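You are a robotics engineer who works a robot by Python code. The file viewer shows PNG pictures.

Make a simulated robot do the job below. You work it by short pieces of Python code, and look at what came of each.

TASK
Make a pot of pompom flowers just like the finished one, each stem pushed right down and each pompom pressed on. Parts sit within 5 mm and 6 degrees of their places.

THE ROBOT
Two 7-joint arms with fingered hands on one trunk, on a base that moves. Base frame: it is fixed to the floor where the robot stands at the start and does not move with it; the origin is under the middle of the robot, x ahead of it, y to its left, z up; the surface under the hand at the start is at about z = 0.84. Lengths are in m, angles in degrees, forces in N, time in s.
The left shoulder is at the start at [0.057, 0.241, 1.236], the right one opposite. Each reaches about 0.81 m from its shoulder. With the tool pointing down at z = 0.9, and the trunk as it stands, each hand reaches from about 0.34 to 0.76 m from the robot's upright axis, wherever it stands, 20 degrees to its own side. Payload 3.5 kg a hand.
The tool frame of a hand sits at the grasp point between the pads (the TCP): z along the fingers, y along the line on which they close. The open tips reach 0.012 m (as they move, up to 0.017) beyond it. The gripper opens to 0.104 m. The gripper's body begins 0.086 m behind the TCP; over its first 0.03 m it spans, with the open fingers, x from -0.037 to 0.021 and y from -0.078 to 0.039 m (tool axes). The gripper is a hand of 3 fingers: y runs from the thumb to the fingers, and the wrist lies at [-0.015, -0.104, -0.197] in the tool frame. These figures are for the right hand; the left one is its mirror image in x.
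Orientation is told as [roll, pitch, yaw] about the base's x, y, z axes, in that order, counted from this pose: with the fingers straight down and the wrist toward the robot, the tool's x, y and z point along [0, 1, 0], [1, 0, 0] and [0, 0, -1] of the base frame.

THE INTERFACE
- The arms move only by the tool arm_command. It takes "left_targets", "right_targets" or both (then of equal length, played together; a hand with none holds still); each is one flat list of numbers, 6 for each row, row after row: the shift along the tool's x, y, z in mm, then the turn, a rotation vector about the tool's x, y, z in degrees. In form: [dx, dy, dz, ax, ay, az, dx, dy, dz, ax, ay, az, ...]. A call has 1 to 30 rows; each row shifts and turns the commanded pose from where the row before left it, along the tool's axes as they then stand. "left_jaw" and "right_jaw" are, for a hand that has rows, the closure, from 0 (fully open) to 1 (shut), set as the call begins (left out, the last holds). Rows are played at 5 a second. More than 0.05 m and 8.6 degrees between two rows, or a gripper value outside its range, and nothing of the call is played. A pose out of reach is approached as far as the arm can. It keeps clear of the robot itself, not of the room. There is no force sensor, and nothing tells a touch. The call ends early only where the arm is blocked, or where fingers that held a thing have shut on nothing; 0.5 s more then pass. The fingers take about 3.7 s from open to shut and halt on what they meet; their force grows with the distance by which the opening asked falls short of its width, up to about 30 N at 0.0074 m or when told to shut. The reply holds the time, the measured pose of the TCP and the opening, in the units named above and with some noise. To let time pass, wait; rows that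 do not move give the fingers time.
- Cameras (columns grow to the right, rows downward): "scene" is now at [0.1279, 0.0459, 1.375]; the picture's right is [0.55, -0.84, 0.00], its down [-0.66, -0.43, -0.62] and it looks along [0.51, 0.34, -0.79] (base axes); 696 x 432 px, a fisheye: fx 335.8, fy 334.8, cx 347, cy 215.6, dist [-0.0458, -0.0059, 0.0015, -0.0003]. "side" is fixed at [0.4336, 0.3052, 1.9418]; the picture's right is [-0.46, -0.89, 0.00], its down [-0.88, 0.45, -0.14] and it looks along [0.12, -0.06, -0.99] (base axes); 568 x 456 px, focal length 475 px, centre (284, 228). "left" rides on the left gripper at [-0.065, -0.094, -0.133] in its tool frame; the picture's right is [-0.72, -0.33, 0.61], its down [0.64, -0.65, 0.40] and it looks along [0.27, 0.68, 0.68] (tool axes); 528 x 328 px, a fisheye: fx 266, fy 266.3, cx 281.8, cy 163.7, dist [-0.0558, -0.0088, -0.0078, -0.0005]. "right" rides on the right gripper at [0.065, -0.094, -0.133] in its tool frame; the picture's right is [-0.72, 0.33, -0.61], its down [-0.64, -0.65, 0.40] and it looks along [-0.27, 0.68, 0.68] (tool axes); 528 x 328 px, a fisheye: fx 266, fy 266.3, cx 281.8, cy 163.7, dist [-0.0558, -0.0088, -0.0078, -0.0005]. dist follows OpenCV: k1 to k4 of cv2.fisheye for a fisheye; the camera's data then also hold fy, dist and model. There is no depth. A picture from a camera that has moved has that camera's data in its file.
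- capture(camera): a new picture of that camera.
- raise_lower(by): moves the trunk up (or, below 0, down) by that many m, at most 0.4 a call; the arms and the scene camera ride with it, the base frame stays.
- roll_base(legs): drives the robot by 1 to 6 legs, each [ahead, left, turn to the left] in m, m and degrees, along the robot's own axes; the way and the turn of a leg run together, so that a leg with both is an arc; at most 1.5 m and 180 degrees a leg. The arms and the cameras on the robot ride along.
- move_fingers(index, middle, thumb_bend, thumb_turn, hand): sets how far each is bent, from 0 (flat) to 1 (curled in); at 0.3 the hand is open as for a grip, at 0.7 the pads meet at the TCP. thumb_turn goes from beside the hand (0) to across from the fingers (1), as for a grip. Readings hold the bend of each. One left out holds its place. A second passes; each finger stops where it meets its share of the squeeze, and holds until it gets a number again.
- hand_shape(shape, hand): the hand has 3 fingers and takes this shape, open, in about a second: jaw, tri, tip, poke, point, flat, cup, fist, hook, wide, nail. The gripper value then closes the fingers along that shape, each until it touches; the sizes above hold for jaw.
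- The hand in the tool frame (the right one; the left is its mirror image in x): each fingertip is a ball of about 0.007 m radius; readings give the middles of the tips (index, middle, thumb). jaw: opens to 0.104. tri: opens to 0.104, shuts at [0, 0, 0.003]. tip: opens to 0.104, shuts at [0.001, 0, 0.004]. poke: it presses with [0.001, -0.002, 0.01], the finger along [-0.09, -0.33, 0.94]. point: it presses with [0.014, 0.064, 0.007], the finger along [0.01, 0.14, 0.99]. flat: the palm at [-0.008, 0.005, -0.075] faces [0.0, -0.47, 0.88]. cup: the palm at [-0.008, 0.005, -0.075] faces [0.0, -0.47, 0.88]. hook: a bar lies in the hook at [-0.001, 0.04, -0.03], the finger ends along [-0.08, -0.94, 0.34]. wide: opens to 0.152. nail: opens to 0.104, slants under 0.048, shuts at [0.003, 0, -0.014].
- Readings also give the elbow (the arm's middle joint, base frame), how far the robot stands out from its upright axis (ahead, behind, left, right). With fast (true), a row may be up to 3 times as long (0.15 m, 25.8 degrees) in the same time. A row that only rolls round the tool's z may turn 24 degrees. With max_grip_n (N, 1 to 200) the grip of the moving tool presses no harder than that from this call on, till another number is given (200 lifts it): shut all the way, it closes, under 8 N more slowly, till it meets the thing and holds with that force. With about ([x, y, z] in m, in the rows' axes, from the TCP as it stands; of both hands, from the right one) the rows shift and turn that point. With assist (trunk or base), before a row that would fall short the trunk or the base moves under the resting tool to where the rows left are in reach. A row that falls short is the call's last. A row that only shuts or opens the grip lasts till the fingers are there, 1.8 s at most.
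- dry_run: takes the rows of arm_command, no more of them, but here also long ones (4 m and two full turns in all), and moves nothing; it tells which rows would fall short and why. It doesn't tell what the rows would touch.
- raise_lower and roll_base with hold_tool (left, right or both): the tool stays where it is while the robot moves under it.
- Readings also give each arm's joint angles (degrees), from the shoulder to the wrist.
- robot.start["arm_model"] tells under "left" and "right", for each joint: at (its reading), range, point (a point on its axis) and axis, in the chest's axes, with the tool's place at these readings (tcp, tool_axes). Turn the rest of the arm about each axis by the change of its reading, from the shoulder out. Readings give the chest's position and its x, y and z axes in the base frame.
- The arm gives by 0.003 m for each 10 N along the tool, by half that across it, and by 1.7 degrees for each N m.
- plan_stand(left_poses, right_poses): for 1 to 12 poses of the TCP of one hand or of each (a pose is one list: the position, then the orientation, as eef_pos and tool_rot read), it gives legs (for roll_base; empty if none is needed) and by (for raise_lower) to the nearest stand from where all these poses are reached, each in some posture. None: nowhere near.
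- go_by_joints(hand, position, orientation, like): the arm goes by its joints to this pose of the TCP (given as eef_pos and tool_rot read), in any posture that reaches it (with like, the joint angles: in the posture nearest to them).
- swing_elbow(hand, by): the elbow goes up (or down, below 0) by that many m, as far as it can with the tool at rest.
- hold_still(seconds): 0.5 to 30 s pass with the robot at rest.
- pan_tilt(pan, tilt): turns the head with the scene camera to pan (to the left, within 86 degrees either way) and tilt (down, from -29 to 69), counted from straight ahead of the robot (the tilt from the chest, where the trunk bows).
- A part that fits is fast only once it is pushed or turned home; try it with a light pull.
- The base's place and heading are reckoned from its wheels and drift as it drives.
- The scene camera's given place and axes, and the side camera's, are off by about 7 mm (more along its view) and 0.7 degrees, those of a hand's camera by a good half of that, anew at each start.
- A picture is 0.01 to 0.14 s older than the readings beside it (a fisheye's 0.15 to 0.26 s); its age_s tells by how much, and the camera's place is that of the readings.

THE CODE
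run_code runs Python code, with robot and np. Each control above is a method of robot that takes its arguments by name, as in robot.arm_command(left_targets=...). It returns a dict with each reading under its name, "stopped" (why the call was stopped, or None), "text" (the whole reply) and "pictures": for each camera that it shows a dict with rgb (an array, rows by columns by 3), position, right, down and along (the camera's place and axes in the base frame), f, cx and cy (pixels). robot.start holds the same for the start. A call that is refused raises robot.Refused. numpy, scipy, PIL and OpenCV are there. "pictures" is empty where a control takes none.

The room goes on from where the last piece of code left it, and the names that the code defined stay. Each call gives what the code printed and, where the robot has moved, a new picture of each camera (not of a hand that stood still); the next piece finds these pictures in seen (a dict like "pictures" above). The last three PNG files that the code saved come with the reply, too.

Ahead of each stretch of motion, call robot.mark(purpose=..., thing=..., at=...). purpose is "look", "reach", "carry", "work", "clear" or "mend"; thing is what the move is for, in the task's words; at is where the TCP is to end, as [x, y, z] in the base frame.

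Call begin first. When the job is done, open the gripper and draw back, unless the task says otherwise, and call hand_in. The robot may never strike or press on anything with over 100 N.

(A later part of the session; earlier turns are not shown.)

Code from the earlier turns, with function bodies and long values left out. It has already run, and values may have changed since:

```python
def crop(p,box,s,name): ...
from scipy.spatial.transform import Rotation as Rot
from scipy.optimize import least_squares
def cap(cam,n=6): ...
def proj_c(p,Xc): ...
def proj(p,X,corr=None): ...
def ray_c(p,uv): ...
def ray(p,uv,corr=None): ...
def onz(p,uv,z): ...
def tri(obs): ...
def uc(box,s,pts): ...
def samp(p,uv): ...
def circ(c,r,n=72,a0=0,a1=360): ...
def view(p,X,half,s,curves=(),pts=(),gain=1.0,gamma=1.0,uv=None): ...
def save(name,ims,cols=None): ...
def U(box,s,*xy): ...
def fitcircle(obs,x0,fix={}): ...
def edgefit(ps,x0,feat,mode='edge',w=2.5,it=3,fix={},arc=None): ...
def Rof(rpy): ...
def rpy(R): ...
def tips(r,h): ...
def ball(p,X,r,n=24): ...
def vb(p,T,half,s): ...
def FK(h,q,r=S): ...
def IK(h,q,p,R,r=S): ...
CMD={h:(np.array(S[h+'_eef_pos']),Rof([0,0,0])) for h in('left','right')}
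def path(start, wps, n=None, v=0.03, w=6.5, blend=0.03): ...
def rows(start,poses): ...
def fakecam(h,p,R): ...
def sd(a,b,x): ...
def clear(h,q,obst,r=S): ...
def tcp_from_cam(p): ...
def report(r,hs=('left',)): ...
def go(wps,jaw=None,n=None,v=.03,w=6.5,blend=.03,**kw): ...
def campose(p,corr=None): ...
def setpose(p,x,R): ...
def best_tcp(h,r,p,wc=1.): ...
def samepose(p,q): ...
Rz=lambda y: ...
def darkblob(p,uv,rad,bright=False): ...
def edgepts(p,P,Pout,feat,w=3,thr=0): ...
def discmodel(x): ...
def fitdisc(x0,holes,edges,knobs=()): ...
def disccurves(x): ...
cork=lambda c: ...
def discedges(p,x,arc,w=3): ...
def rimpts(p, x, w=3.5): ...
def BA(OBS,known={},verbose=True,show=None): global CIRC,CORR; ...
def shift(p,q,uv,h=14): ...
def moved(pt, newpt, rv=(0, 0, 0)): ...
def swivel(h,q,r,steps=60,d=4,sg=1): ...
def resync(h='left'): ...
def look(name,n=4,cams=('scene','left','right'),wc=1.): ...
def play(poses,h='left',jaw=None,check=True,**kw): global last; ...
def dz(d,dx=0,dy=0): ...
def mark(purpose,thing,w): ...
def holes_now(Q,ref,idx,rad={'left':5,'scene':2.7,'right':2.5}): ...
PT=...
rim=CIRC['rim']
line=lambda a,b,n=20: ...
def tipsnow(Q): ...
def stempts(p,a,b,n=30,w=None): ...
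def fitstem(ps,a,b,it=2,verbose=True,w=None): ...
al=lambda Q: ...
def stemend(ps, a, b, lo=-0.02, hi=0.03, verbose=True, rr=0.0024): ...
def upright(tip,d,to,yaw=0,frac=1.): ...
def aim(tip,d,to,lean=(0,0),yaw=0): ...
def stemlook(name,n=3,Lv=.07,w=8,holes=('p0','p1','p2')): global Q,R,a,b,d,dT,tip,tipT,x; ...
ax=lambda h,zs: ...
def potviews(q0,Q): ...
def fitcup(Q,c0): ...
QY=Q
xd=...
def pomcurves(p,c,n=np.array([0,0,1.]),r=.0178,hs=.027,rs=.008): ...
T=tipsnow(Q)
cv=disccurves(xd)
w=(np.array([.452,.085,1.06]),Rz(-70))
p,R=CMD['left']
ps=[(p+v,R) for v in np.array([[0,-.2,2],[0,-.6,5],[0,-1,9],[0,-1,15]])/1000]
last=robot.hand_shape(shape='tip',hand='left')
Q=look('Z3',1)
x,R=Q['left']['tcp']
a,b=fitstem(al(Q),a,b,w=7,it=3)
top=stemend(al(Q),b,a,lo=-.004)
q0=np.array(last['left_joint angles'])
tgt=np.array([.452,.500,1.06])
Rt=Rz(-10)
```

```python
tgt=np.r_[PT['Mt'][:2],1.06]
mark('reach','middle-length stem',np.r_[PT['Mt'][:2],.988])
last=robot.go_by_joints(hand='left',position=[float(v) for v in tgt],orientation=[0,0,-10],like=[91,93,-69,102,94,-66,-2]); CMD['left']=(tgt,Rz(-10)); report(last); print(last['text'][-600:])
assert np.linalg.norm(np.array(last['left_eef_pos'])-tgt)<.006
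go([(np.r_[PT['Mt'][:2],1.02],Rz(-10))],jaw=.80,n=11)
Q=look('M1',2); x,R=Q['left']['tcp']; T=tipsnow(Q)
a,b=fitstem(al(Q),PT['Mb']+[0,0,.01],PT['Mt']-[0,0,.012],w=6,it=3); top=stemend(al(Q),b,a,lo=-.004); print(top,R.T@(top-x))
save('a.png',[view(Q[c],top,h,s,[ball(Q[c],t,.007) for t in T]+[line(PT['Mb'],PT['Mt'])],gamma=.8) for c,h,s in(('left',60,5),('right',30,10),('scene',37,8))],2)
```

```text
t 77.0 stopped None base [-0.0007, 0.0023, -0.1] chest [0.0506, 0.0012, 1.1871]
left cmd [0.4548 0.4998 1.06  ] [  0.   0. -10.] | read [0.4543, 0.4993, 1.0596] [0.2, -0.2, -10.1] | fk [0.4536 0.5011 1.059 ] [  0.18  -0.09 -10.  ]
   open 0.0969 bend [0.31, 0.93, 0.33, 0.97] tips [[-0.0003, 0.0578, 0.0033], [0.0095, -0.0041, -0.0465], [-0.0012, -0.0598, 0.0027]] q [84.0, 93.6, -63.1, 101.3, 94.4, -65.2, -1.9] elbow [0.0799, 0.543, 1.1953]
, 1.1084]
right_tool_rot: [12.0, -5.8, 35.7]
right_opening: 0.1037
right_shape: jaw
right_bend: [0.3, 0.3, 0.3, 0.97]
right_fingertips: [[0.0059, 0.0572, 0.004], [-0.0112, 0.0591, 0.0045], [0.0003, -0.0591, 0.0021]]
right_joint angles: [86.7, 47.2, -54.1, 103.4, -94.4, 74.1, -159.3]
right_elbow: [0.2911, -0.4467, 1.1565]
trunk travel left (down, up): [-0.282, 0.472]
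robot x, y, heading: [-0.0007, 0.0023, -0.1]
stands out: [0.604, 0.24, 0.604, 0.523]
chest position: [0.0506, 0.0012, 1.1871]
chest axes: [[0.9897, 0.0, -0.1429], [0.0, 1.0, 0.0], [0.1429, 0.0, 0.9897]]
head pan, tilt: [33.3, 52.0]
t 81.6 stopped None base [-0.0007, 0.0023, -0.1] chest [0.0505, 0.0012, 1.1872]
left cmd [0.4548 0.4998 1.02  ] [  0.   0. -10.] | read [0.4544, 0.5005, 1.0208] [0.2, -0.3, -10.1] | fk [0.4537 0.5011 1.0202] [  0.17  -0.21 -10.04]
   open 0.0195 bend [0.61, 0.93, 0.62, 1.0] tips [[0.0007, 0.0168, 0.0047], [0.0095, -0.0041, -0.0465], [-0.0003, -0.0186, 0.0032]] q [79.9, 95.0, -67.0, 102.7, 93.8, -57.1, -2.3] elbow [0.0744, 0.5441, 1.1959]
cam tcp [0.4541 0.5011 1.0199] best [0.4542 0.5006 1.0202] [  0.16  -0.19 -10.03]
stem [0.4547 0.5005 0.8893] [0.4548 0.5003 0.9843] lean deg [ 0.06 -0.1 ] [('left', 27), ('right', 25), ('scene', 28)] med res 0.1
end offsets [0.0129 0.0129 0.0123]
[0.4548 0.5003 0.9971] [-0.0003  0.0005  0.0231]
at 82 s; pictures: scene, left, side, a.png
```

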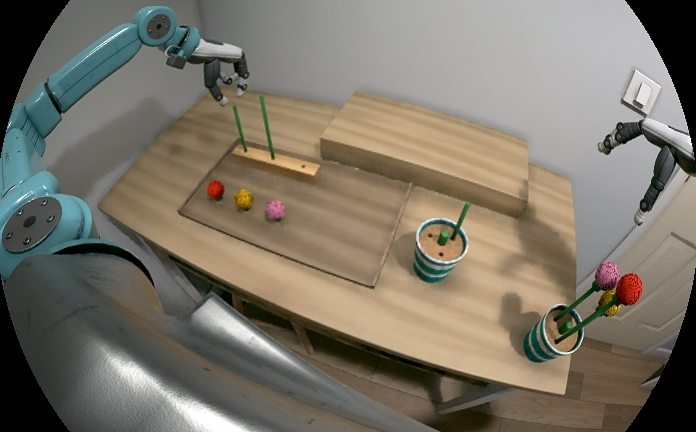

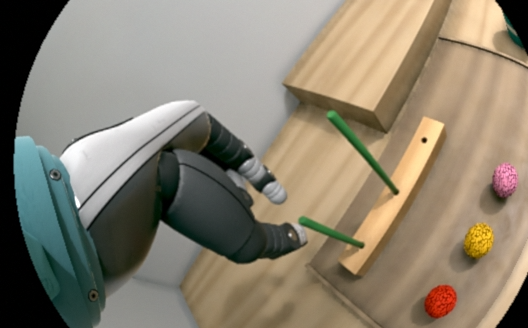

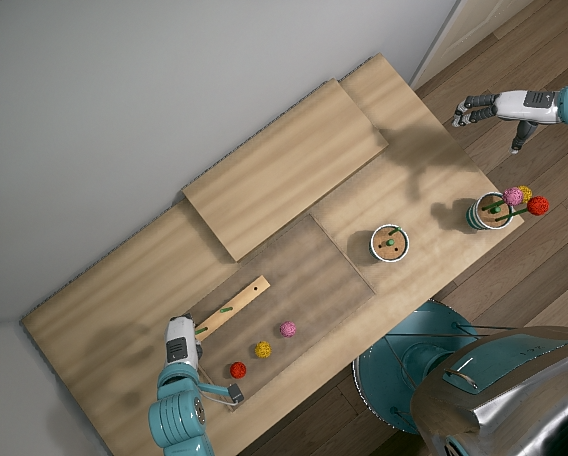

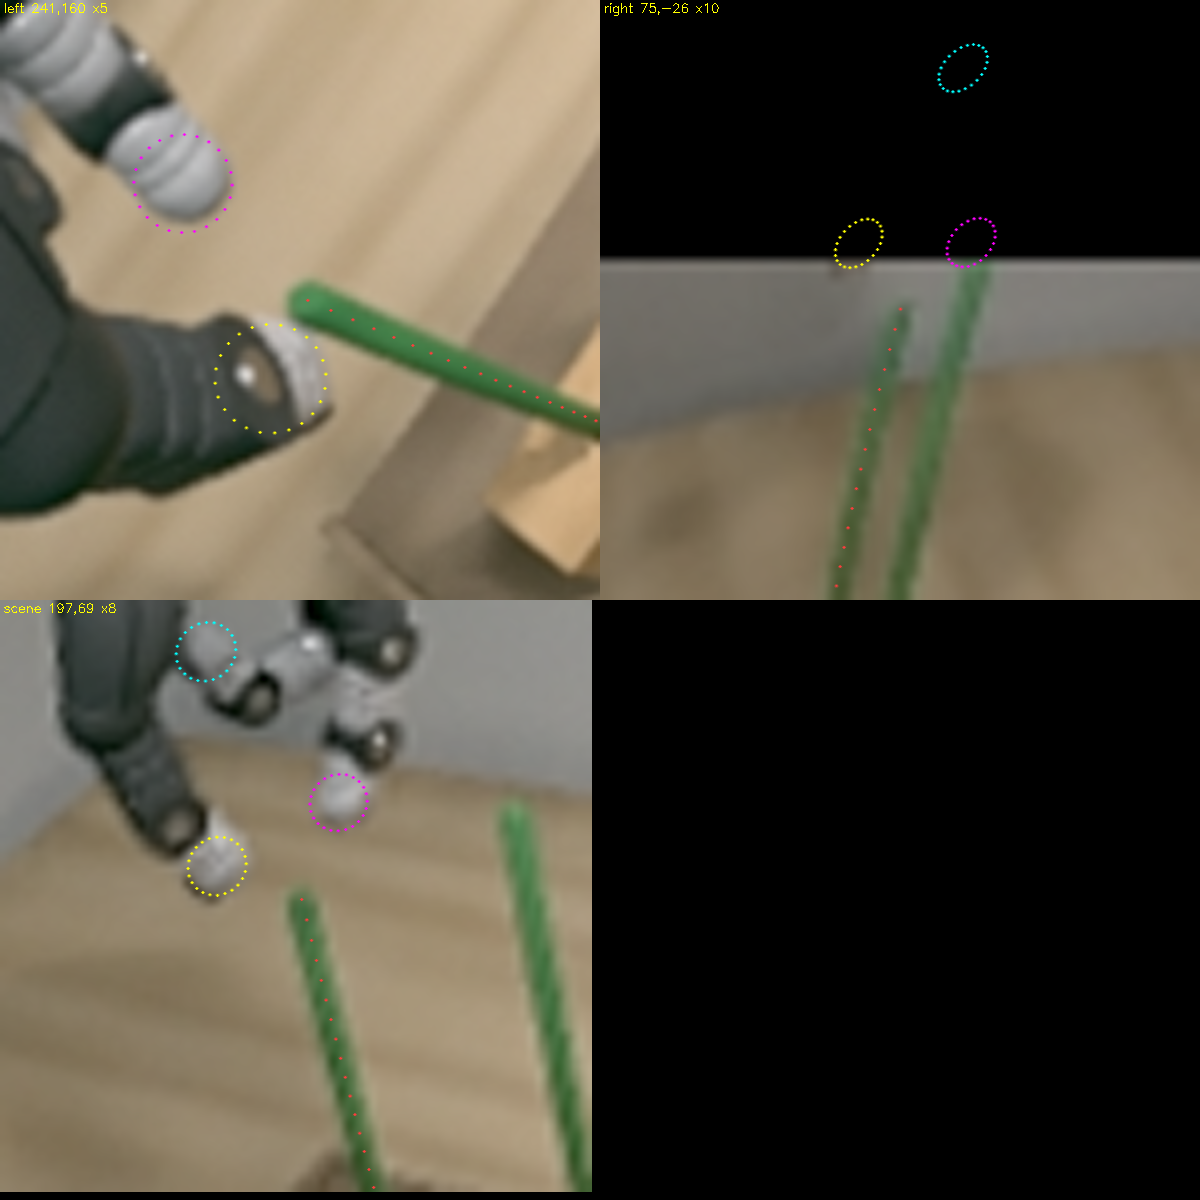

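```python
gx=np.array([-.0005,-.0005,-.010]); Mt=top.copy(); Mb=np.r_[a[:2],.879]
w=(CMD['left'][0]+(top-R@gx-x),Rz(-10)); mark('reach','middle-length stem',w)
go([w],jaw=.86,n=5)
play([CMD['left']],jaw=1,max_grip_n=8)
Q=look('M2',1); x,R=Q['left']['tcp']; T=tipsnow(Q)
a,b=fitstem(al(Q),Mb+[0,0,.01],Mt-[0,0,.03],w=7,it=3); gp=a+(b-a)*(x[2]-.004-a[2])/(b-a)[2]; print('grip point',R.T@(gp-x))
save('a.png',[view(Q[c],Mt-[0,0,.025],h,s,[line(Mb,Mt)],gamma=.8) for c,h,s in(('left',50,5),('right',25,10),('scene',25,10))],3)
```

```text
t 82.8 stopped None base [-0.0007, 0.0023, -0.1] chest [0.0504, 0.0012, 1.1872]
left cmd [0.456  0.4999 0.9869] [  0.   0. -10.] | read [0.4561, 0.4991, 0.9879] [0.1, -0.2, -10.1] | fk [0.4549 0.5006 0.9873] [  0.18  -0.22 -10.07]
   open 0.0149 bend [0.63, 0.93, 0.64, 1.0] tips [[-0.0007, 0.0137, 0.0041], [0.0095, -0.0041, -0.0465], [0.0003, -0.0154, 0.0027]] q [76.6, 95.0, -70.1, 102.9, 92.7, -50.8, -2.4] elbow [0.0747, 0.5439, 1.1927]
t 84.4 stopped None base [-0.0007, 0.0023, -0.1] chest [0.0505, 0.0012, 1.1872]
left cmd [0.456  0.4999 0.9869] [  0.   0. -10.] | read [0.4563, 0.4991, 0.988] [0.1, -0.3, -10.1] | fk [0.455  0.5006 0.9873] [  0.18  -0.22 -10.07]
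   open 0.0047 bend [0.7, 0.97, 0.66, 1.0] tips [[-0.0012, 0.0056, 0.0037], [0.0093, -0.0036, -0.0529], [0.0001, -0.0104, 0.0024]] q [76.6, 95.0, -70.1, 102.9, 92.7, -50.8, -2.4] elbow [0.0747, 0.5439, 1.1927]
cam tcp [0.456  0.4992 0.9882] best [0.4558 0.4997 0.9876] [  0.12  -0.22 -10.06]
stem [0.4529 0.4999 0.889 ] [0.4546 0.5005 0.9671] lean deg [1.2  0.48] [('left', 23), ('right', 23), ('scene', 28)] med res 0.17
grip point [ 0.0008 -0.001   0.004 ]
at 84 s; pictures: scene, left, side, a.png
```

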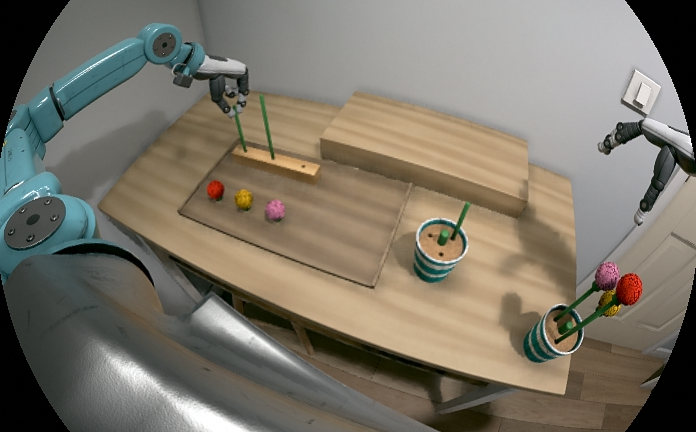

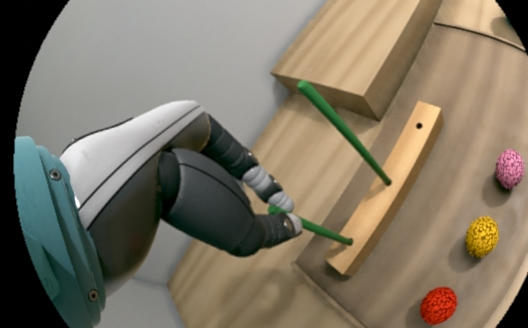

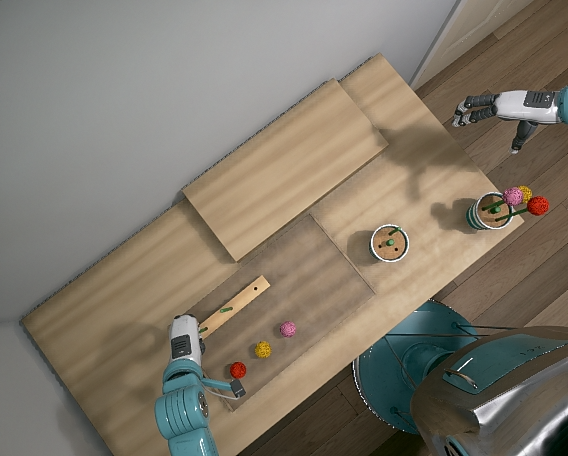

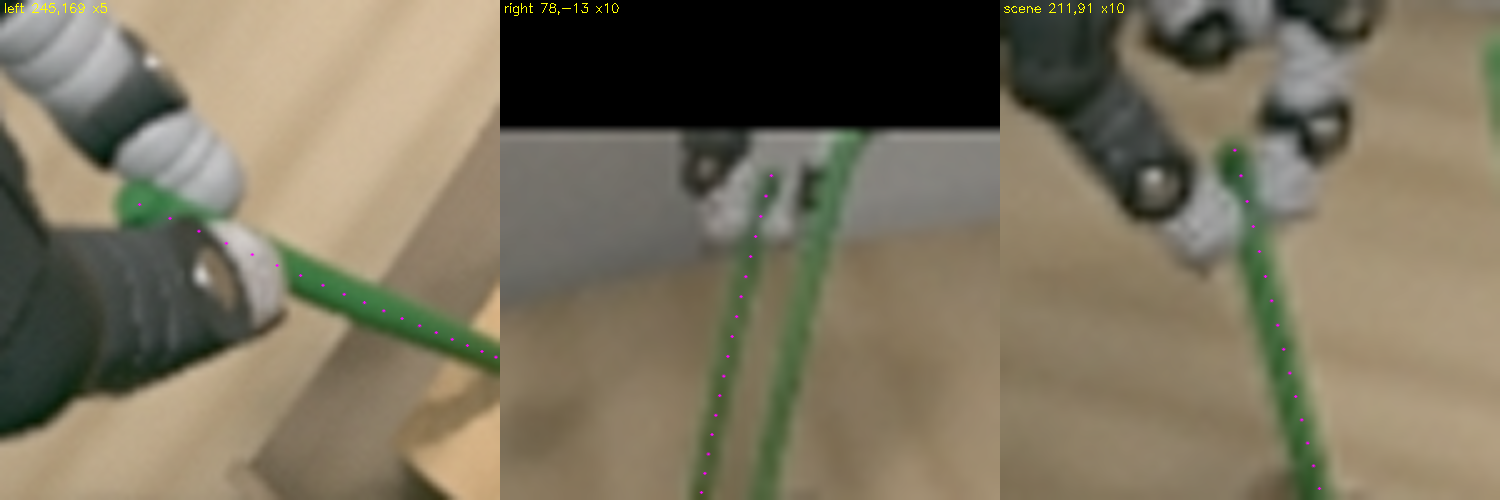

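```python
Q0=Q; Hh=discmodel(xd)[1]; PT['p0'],PT['p1'],PT['p2']=Hh
mark('carry','middle-length stem into the pot',np.r_[PT['p0'][:2],1.029])
go([dz(.014)],n=5)
Q=look('M3',1,cams=('left',))
for q in(Q0,Q):
    x,R=q['left']['tcp']; u=stempts(q['left'],x+R@[0,-.001,.028],x+R@[0,-.001,.085],12); k=np.polyfit(u[:,0]-290,u[:,1],1); print(len(u),k)
save('a.png',[view(q['left'],0,40,7,gamma=.7,uv=(298,215)) for q in (Q0,Q)],2)
```

```text
t 85.8 stopped None base [-0.0007, 0.0023, -0.1] chest [0.0505, 0.0012, 1.1872]
left cmd [0.456  0.4999 1.0009] [  0.   0. -10.] | read [0.4551, 0.4991, 1.0003] [-0.1, 0.0, -9.9] | fk [0.4546 0.5002 1.0011] [ -0.21   0.1  -10.06]
   open 0.0046 bend [0.7, 1.0, 0.66, 1.0] tips [[-0.0012, 0.0056, 0.0037], [0.0094, -0.002, -0.0593], [0.0001, -0.0104, 0.0024]] q [77.6, 94.8, -68.3, 102.5, 93.6, -53.9, -2.5] elbow [0.0757, 0.5427, 1.1929]
cam tcp [0.4538 0.5004 1.0022] best [0.4549 0.4999 1.0011] [ -0.08   0.04 -10.  ]
11 [  0.4183 217.8011]
12 [  0.4134 218.1182]
at 86 s; pictures: scene, left, side, a.png
```

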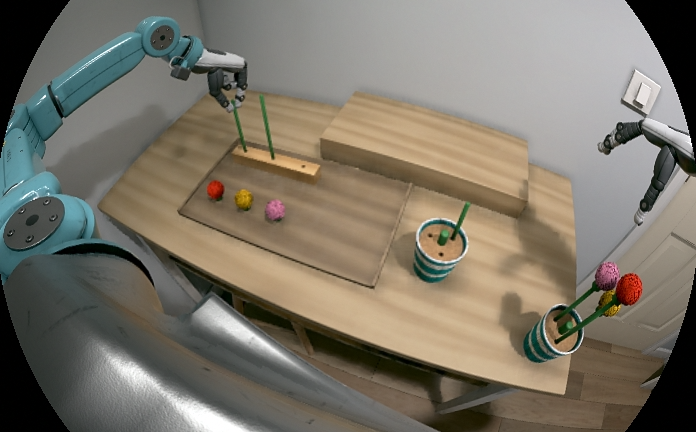

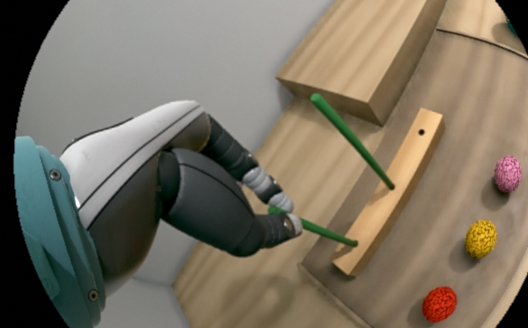

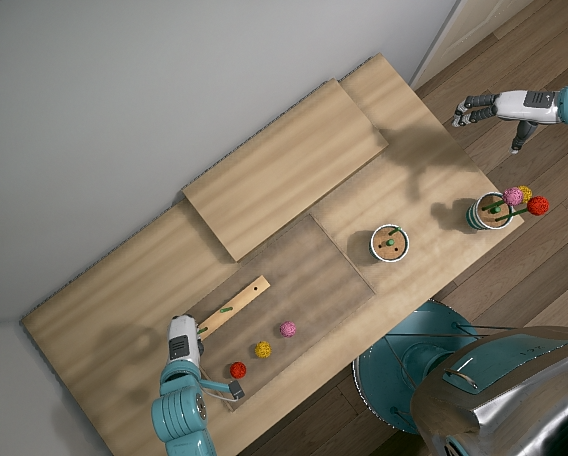

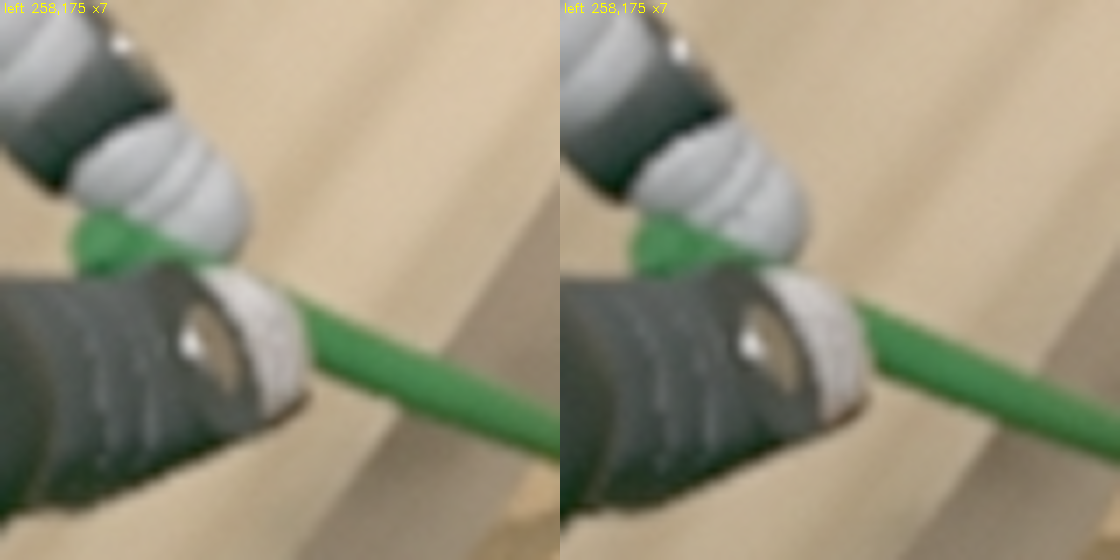

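```python
p,R=CMD['left']; Rp=Rz(-75); hov=np.r_[PT['p0'][:2]+[-.003,.025],1.09]
go([(p+[0,0,.065],R),(np.r_[.405,.44,1.105],Rz(-18)),(np.r_[.42,.20,1.11],Rz(-60)),(hov,Rp)],blend=.04,v=.034)
tipT=np.array([0,-.002,.135]); dT=np.array([0,0,-1.])
stemlook('M4',n=2,Lv=.11,w=14)
```

```text
t 90.6 stopped None base [-0.0007, 0.0023, -0.1] chest [0.0504, -0.0008, 1.1904]
left cmd [0.4351 0.1045 1.09  ] [  0.   0. -75.] | read [0.4358, 0.1045, 1.0891] [0.0, 0.0, -75.0] | fk [0.4348 0.1032 1.0906] [ -0.03   0.02 -75.02]
   open 0.0028 bend [0.7, 1.0, 0.68, 1.0] tips [[-0.0012, 0.0056, 0.0037], [0.0094, -0.002, -0.0593], [-0.0006, -0.0106, 0.0031]] q [93.5, 45.4, -64.3, 113.2, 100.3, -75.1, -6.5] elbow [0.3001, 0.4346, 1.1804]
cam tcp [0.4355 0.1056 1.0885] best [0.4353 0.1045 1.0895] [  0.01   0.01 -74.97]
stem [0.4338 0.1137 0.9605] [0.4341 0.108  1.0645] lean deg [ 0.17 -3.13] [('left', 18), ('right', 26), ('scene', 30)] med res 0.14
end offsets [0.005  0.0091 0.0112]
tip [0.4338 0.1142 0.9515] in tool [ 0.001  -0.0098  0.1381] was [ 0.    -0.002  0.135]
at 91 s; pictures: scene, left, side, a.png
```

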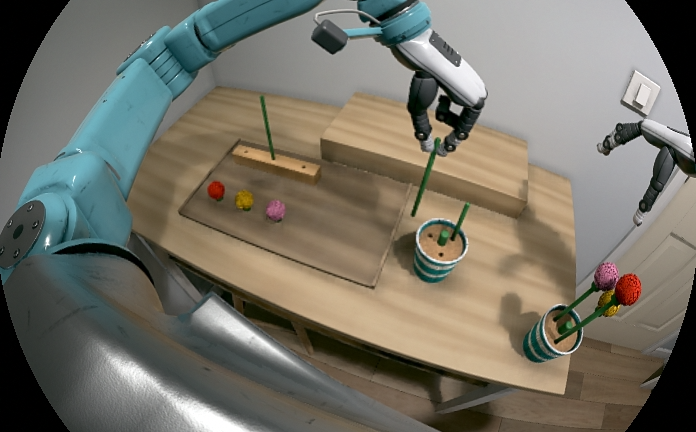

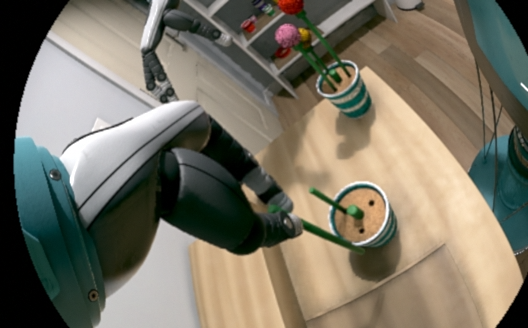

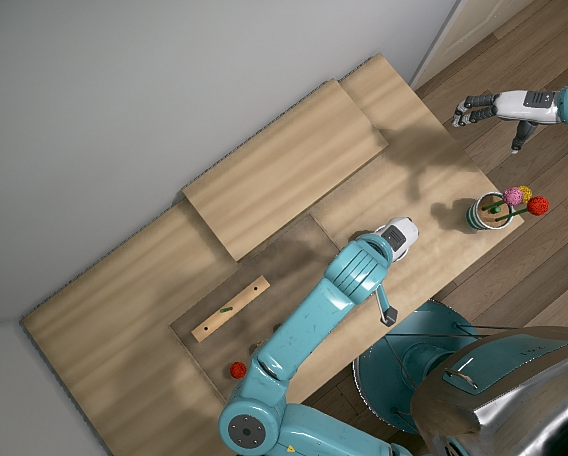

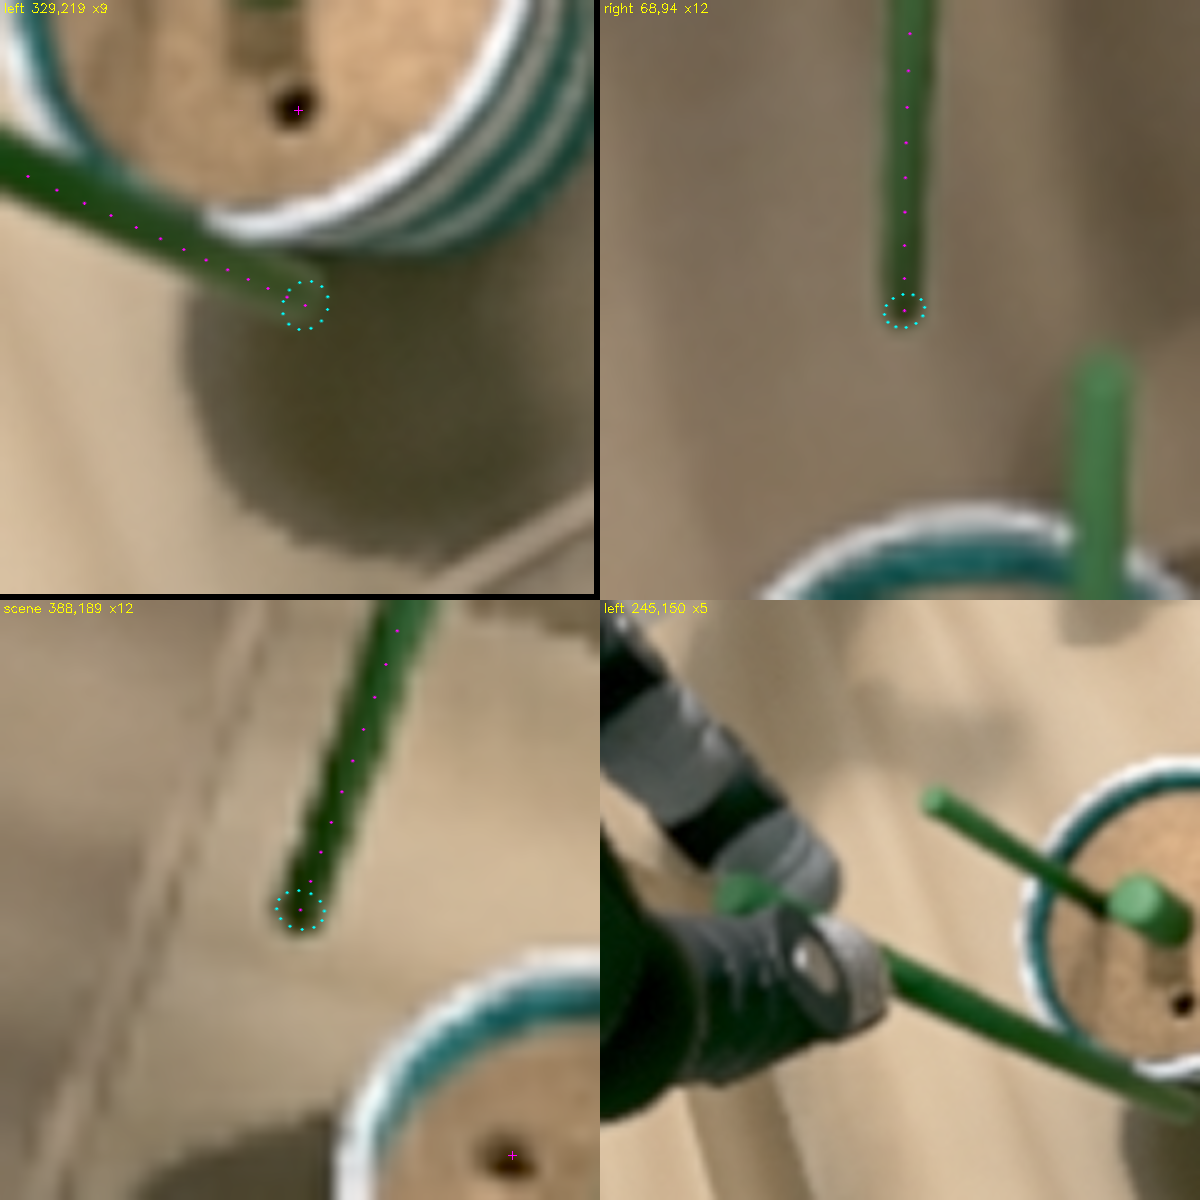

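```python
RAD=lambda p,X:.0039*p['f']/np.linalg.norm(campose(p)[0]-X)+.2
def nudge(p,rv):
    R=np.c_[p['right'],p['down'],p['along']]; o0=campose(p)[0]; R=R@Rot.from_rotvec([rv[0],rv[1],0]).as_matrix(); q=dict(p); q['right'],q['down'],q['along']=R.T
    q['position']=q['position']+o0-campose(q)[0]; return q
def rimres(p,uv,c):
    P=onz(p,uv,c[2]); e=P-c[:3]; e/=np.linalg.norm(e,axis=1)[:,None]; P2=c[:3]+e*c[3]; t=proj(p,P2+1e-4*np.c_[-e[:,1],e[:,0],e[:,2]])-proj(p,P2); n=np.c_[t[:,1],-t[:,0]]/np.linalg.norm(t,axis=1)[:,None]
    return ((uv-proj(p,P2))*n).sum(1)
def register(Q,holes=(),verbose=True):
    for c in('left','right','scene'):
        if c not in Q: continue
        p=Q[c]; uv=rimpts(p,POT); hb=[(PT[k],darkblob(p,proj(p,PT[k]),RAD(p,PT[k]))) for k in holes]
        hb=[h for h in hb if np.linalg.norm(proj(p,h[0])-h[1])<2 and samp(p,h[1][None])[0]@[1,-1,0]>-3]
        if len(uv)<10: print('  no rim in',c); continue
        f=lambda r:np.concatenate([rimres(nudge(p,r),uv,POT)/.4]+[(proj(nudge(p,r),X)-u)/.2 for X,u in hb])
        s=least_squares(f,[0,0],loss='cauchy',x_scale=1e-3); Q[c]=nudge(p,s.x)
        if verbose: print('  reg',c,(s.x*p['f']).round(2),len(uv),np.median(np.abs(s.fun[:len(uv)]*.4)).round(2),(s.fun[len(uv):]*.2).round(2))
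    return Q
obs=[(p,rimpts(p,np.r_[.4348,.0586,.929,rim[3]])) for p in al(Q)+al(QY)]
POT,e=fitcircle(obs,[.4348,.0586,.9287,rim[3]],{2:.9289,3:rim[3]}); print(POT,e)
register(Q)
for k,cs in(('p0',('left','scene')),('p1',('left','right','scene'))):
    ob=[(Q[c],darkblob(Q[c],proj(Q[c],PT[k]),RAD(Q[c],PT[k]))) for c in cs]; print(k,PT[k],tri(ob),[onz(p,u,.9195) for p,u in ob])
    PT[k]=np.mean([onz(p,u,.9195) for p,u in ob],0)
a,b=fitstem(al(Q),a,b); tip=stemend(al(Q),a,b,lo=-.004); d=(b-a)/np.linalg.norm(b-a); print(tip); tipT,dT=R.T@(tip-x),R.T@d
ws=[aim(tip,d,PT['p0']+[0,dy,z]) for dy,z in((.003,.030),(0,.008))]
go(ws,v=.016,w=4)
def stemlook(name,n=2,Lv=.07,w=8,holes=('p1',)):
    global Q,x,R,a,b,tip,d,tipT,dT
    Q=register(look(name,n),holes); x,R=Q['left']['tcp']; t0=x+R@tipT; d0=R@dT
    a,b=fitstem(al(Q),t0+.006*d0,t0+Lv*d0,w=w,it=3); tip=stemend(al(Q),a,b,lo=-.004); d=(b-a)/np.linalg.norm(b-a)
    print('tip',tip,'in tool',R.T@(tip-x),'was',tipT); tipT,dT=R.T@(tip-x),R.T@d
    save('a.png',[view(Q[c],tip,h,s,[line(tip,b),circ(tip,.003,12)],pts=[PT[k] for k in('p0','p1','p2')],gamma=.8) for c,h,s in(('left',25,10),('right',25,10),('scene',25,10))],3)
stemlook('M5',Lv=.11); print(tip-PT['p0'])
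```

```text
[0.4344 0.0585 0.9289 0.0393] 0.4787658810152406
  reg left [-0.56  0.51] 41 0.07 []
  reg right [-0.22  0.01] 48 0.09 []
  reg scene [0.26 0.36] 48 0.09 []
p0 [0.4381 0.0795 0.9197] [0.4381 0.0794 0.9197] [array([0.4383, 0.0792, 0.9195]), array([0.4382, 0.0794, 0.9195])]
p1 [0.4155 0.051  0.9201] [0.4156 0.0507 0.9197] [array([0.4158, 0.0506, 0.9195]), array([0.4156, 0.051 , 0.9195]), array([0.4156, 0.0506, 0.9195])]
stem [0.4337 0.1133 0.9605] [0.4349 0.1078 1.0645] lean deg [ 0.65 -3.02] [('left', 18), ('right', 26), ('scene', 30)] med res 0.1
end offsets [0.0081 0.0091 0.0099]
[0.4336 0.1138 0.9515]
t 92.1 stopped None base [-0.0007, 0.0023, -0.1] chest [0.0504, -0.0008, 1.1904]
left cmd [0.4382 0.0774 1.0664] [ -0.16  -3.08 -75.  ] | read [0.4374, 0.077, 1.0649] [-0.2, -3.0, -75.0] | fk [0.438  0.0767 1.0667] [ -0.2   -3.05 -74.94]
   open 0.0028 bend [0.7, 1.0, 0.68, 1.0] tips [[-0.0012, 0.0056, 0.0037], [0.0094, -0.002, -0.0593], [-0.0006, -0.0106, 0.0031]] q [89.6, 43.4, -65.5, 114.3, 95.6, -69.6, -5.0] elbow [0.3044, 0.4278, 1.1631]
cam tcp [0.4379 0.0784 1.0669] best [0.4379 0.0774 1.0662] [ -0.16  -3.05 -74.98]
  reg left [-0.02 -0.36] 39 0.13 [ 0.15 -0.  ]
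  reg right [-0.22  0.01] 43 0.07 [0.06 0.  ]
  reg scene [0.24 0.31] 43 0.09 [-0.08 -0.07]
stem [0.4381 0.0789 0.9338] [0.438  0.0791 1.0378] lean deg [-0.04  0.12] [('left', 20), ('right', 26), ('scene', 23)] med res 0.16
end offsets [0.0108 0.0258 0.0026]
tip [0.4381 0.0788 0.923 ] in tool [ 0.001  -0.009   0.1429] was [ 0.0007 -0.0094  0.1381]
[-0.0002 -0.0005  0.0035]
at 92 s; pictures: scene, left, side, a.png
```

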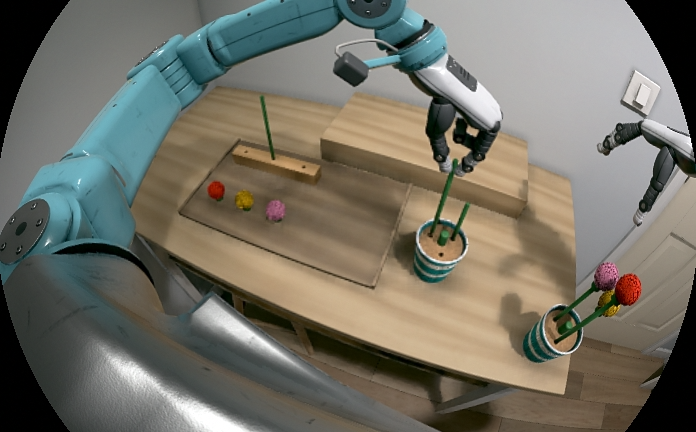

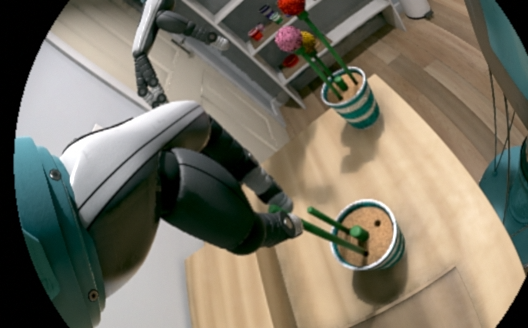

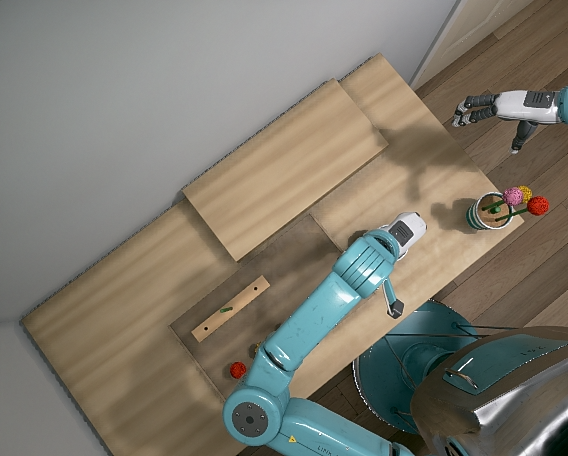

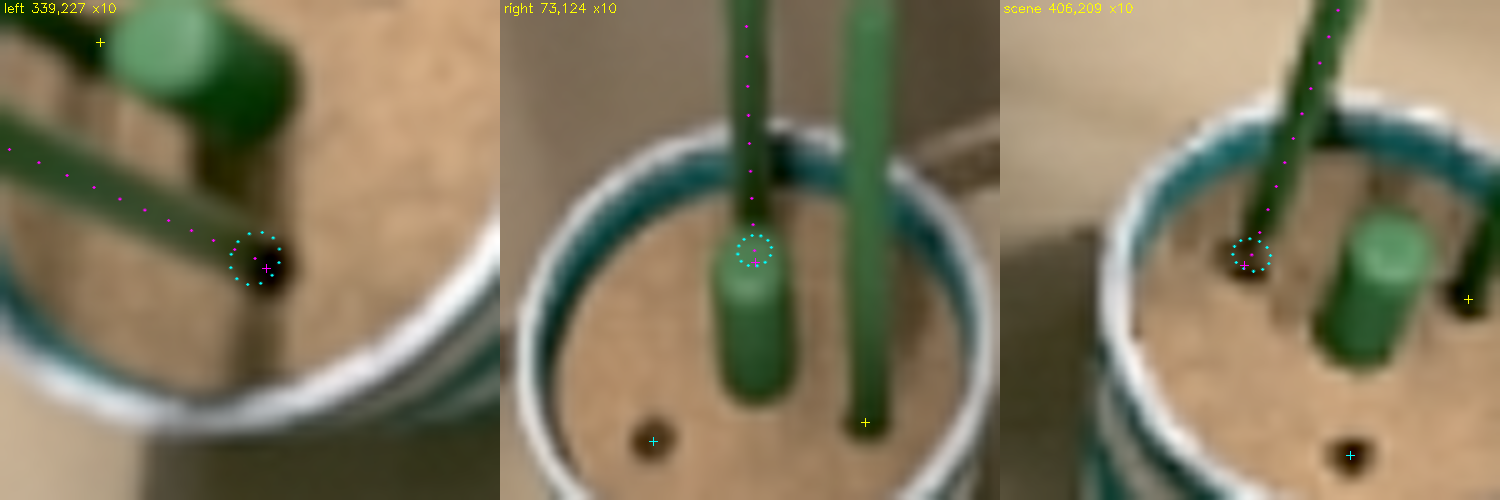

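```python
Q0=Q
mark('work','push the middle-length stem right down',dz(-.038))
go([dz(-.005,.0003,.0003),dz(-.030,.0003,.0003)],n=9,v=.005,blend=.001)
Q=register(look('M6',2),('p1',)); x,R=Q['left']['tcp']
a,b=fitstem(al(Q),PT['p0']+[0,0,.005],PT['p0']+[0,0,.09],w=7,it=3)
def gripviews(Q0,Q,pt):
    save('a.png',[view(q['left'],0,25,10,gamma=.6,uv=(285,212)) for q in (Q0,Q)]+[view(Q['scene'],Q['left']['tcp'][0],25,10,gamma=.7)]+[view(Q[c],pt,h,s,[line(a,b)],pts=[PT[k] for k in('p0','p1','p2')],gamma=.8) for c,h,s in(('left',50,5),('right',41,6),('scene',41,6))],3)
gripviews(Q0,Q,PT['p0']+[0,0,.02])
```

```text
t 94.1 stopped None base [-0.0007, 0.0023, -0.1] chest [0.0504, -0.0008, 1.1904]
left cmd [0.4385 0.0777 1.0364] [ -0.16  -3.08 -75.  ] | read [0.4385, 0.0774, 1.0368] [-0.2, -3.0, -75.0] | fk [0.4374 0.0762 1.0378] [ -0.22  -3.05 -75.02]
   open 0.0045 bend [0.69, 1.0, 0.67, 1.0] tips [[-0.0008, 0.0062, 0.0043], [0.0094, -0.002, -0.0593], [-0.0012, -0.01, 0.0026]] q [86.0, 44.1, -66.9, 115.5, 92.4, -67.0, -5.8] elbow [0.3029, 0.4331, 1.1471]
cam tcp [0.4378 0.0787 1.037 ] best [0.4381 0.0775 1.037 ] [ -0.19  -3.07 -75.  ]
  reg left [-0.15 -0.13] 41 0.1 [ 0.15 -0.14]
  reg right [-0.27  0.01] 40 0.08 [0.07 0.04]
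  reg scene [0.24 0.33] 42 0.09 [-0.04 -0.08]
stem [0.4381 0.0797 0.9245] [0.4382 0.079  1.0095] lean deg [ 0.07 -0.42] [('left', 16), ('right', 25), ('scene', 20)] med res 0.12
at 94 s; pictures: scene, left, side, a.png
```

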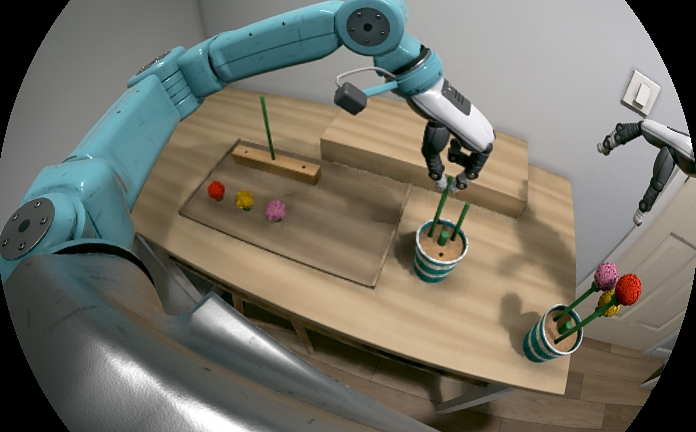

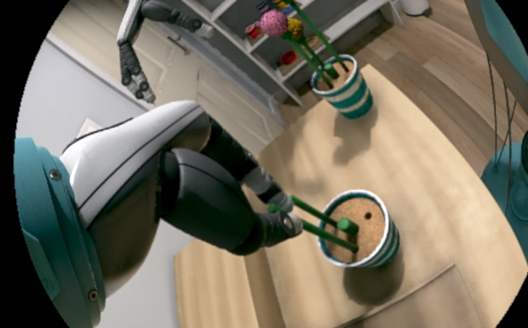

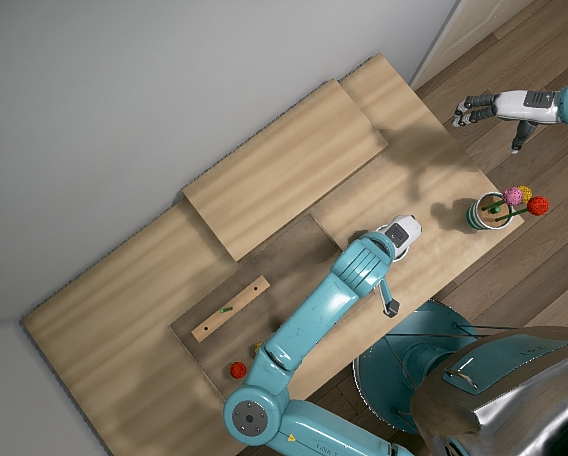

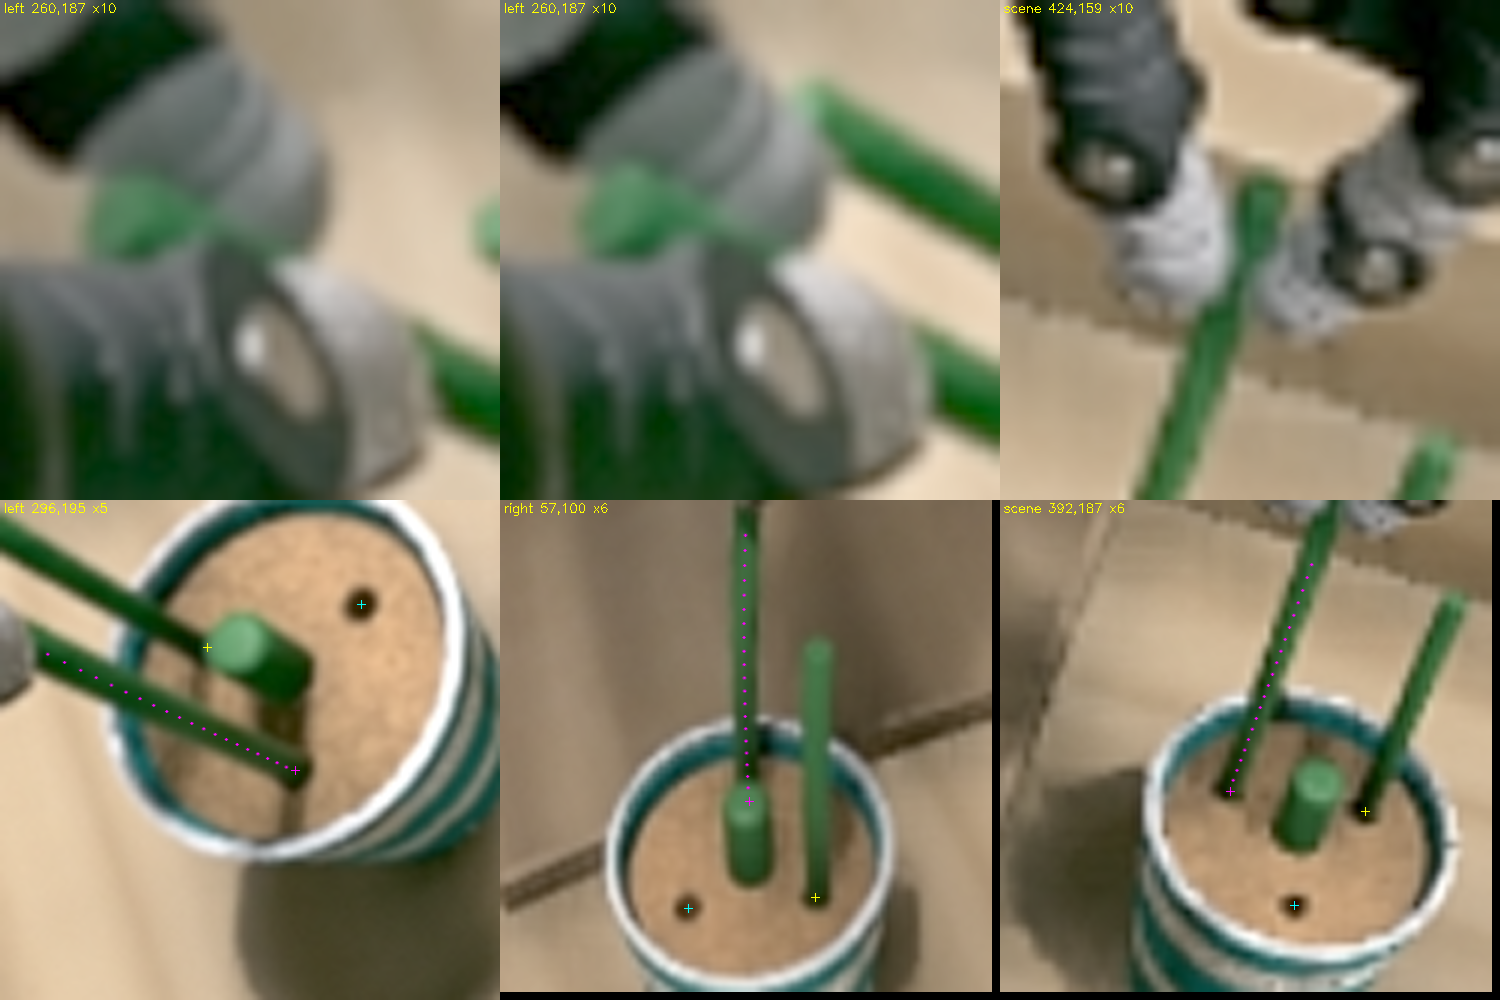

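```python
Q0=Q
go([dz(-.0135,0,.0006)],n=6)
Q=register(look('M7',2,wc=0),('p1',)); x,R=Q['left']['tcp']
a,b=fitstem(al(Q),PT['p0']+[0,0,.005],PT['p0']+[0,0,.085],w=7,it=3); d=(b-a)/np.linalg.norm(b-a)
for q in(Q0,Q):
    s0=a+d*(q['left']['tcp'][0][2]+.005-a[2]); print('top',stemend([q['left'],q['scene']],s0,a,lo=0,hi=.02))
gripviews(Q0,Q,PT['p0']+[0,0,.02])
```

```text
t 96.2 stopped None base [-0.0007, 0.0023, -0.1] chest [0.0511, 0.0003, 1.1876]
left cmd [0.4385 0.0783 1.0229] [ -0.16  -3.08 -75.  ] | read [0.4393, 0.0785, 1.0231] [-0.2, -3.0, -74.9] | fk [0.438  0.0787 1.023 ] [ -0.22  -3.02 -74.93]
   open 0.0015 bend [0.71, 1.0, 0.68, 1.0] tips [[-0.0037, 0.0028, 0.0044], [0.0094, -0.002, -0.0593], [-0.0013, -0.0079, 0.0018]] q [86.0, 45.0, -69.2, 115.9, 91.8, -64.8, -6.3] elbow [0.2997, 0.4346, 1.1429]
cam tcp [0.439  0.0796 1.0221] best [0.4388 0.079  1.0228] [ -0.14  -3.03 -74.9 ]
  reg left [0.61 0.52] 39 0.1 [-0.16 -0.48]
  reg right [-0.2  -0.13] 41 0.07 [0.04 0.23]
  reg scene [-0.17  0.24] 43 0.1 [ 0.01 -0.16]
stem [0.4398 0.0799 0.9245] [0.4448 0.0807 1.0045] lean deg [3.6  0.56] [('left', 12), ('right', 21), ('scene', 19)] med res 0.07
end offsets [-0.0008 -0.0001]
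top [0.4472 0.081  1.0413]
end offsets [-0.0021  0.    ]
top [0.4462 0.0809 1.0265]
at 96 s; pictures: scene, left, side, a.png
```

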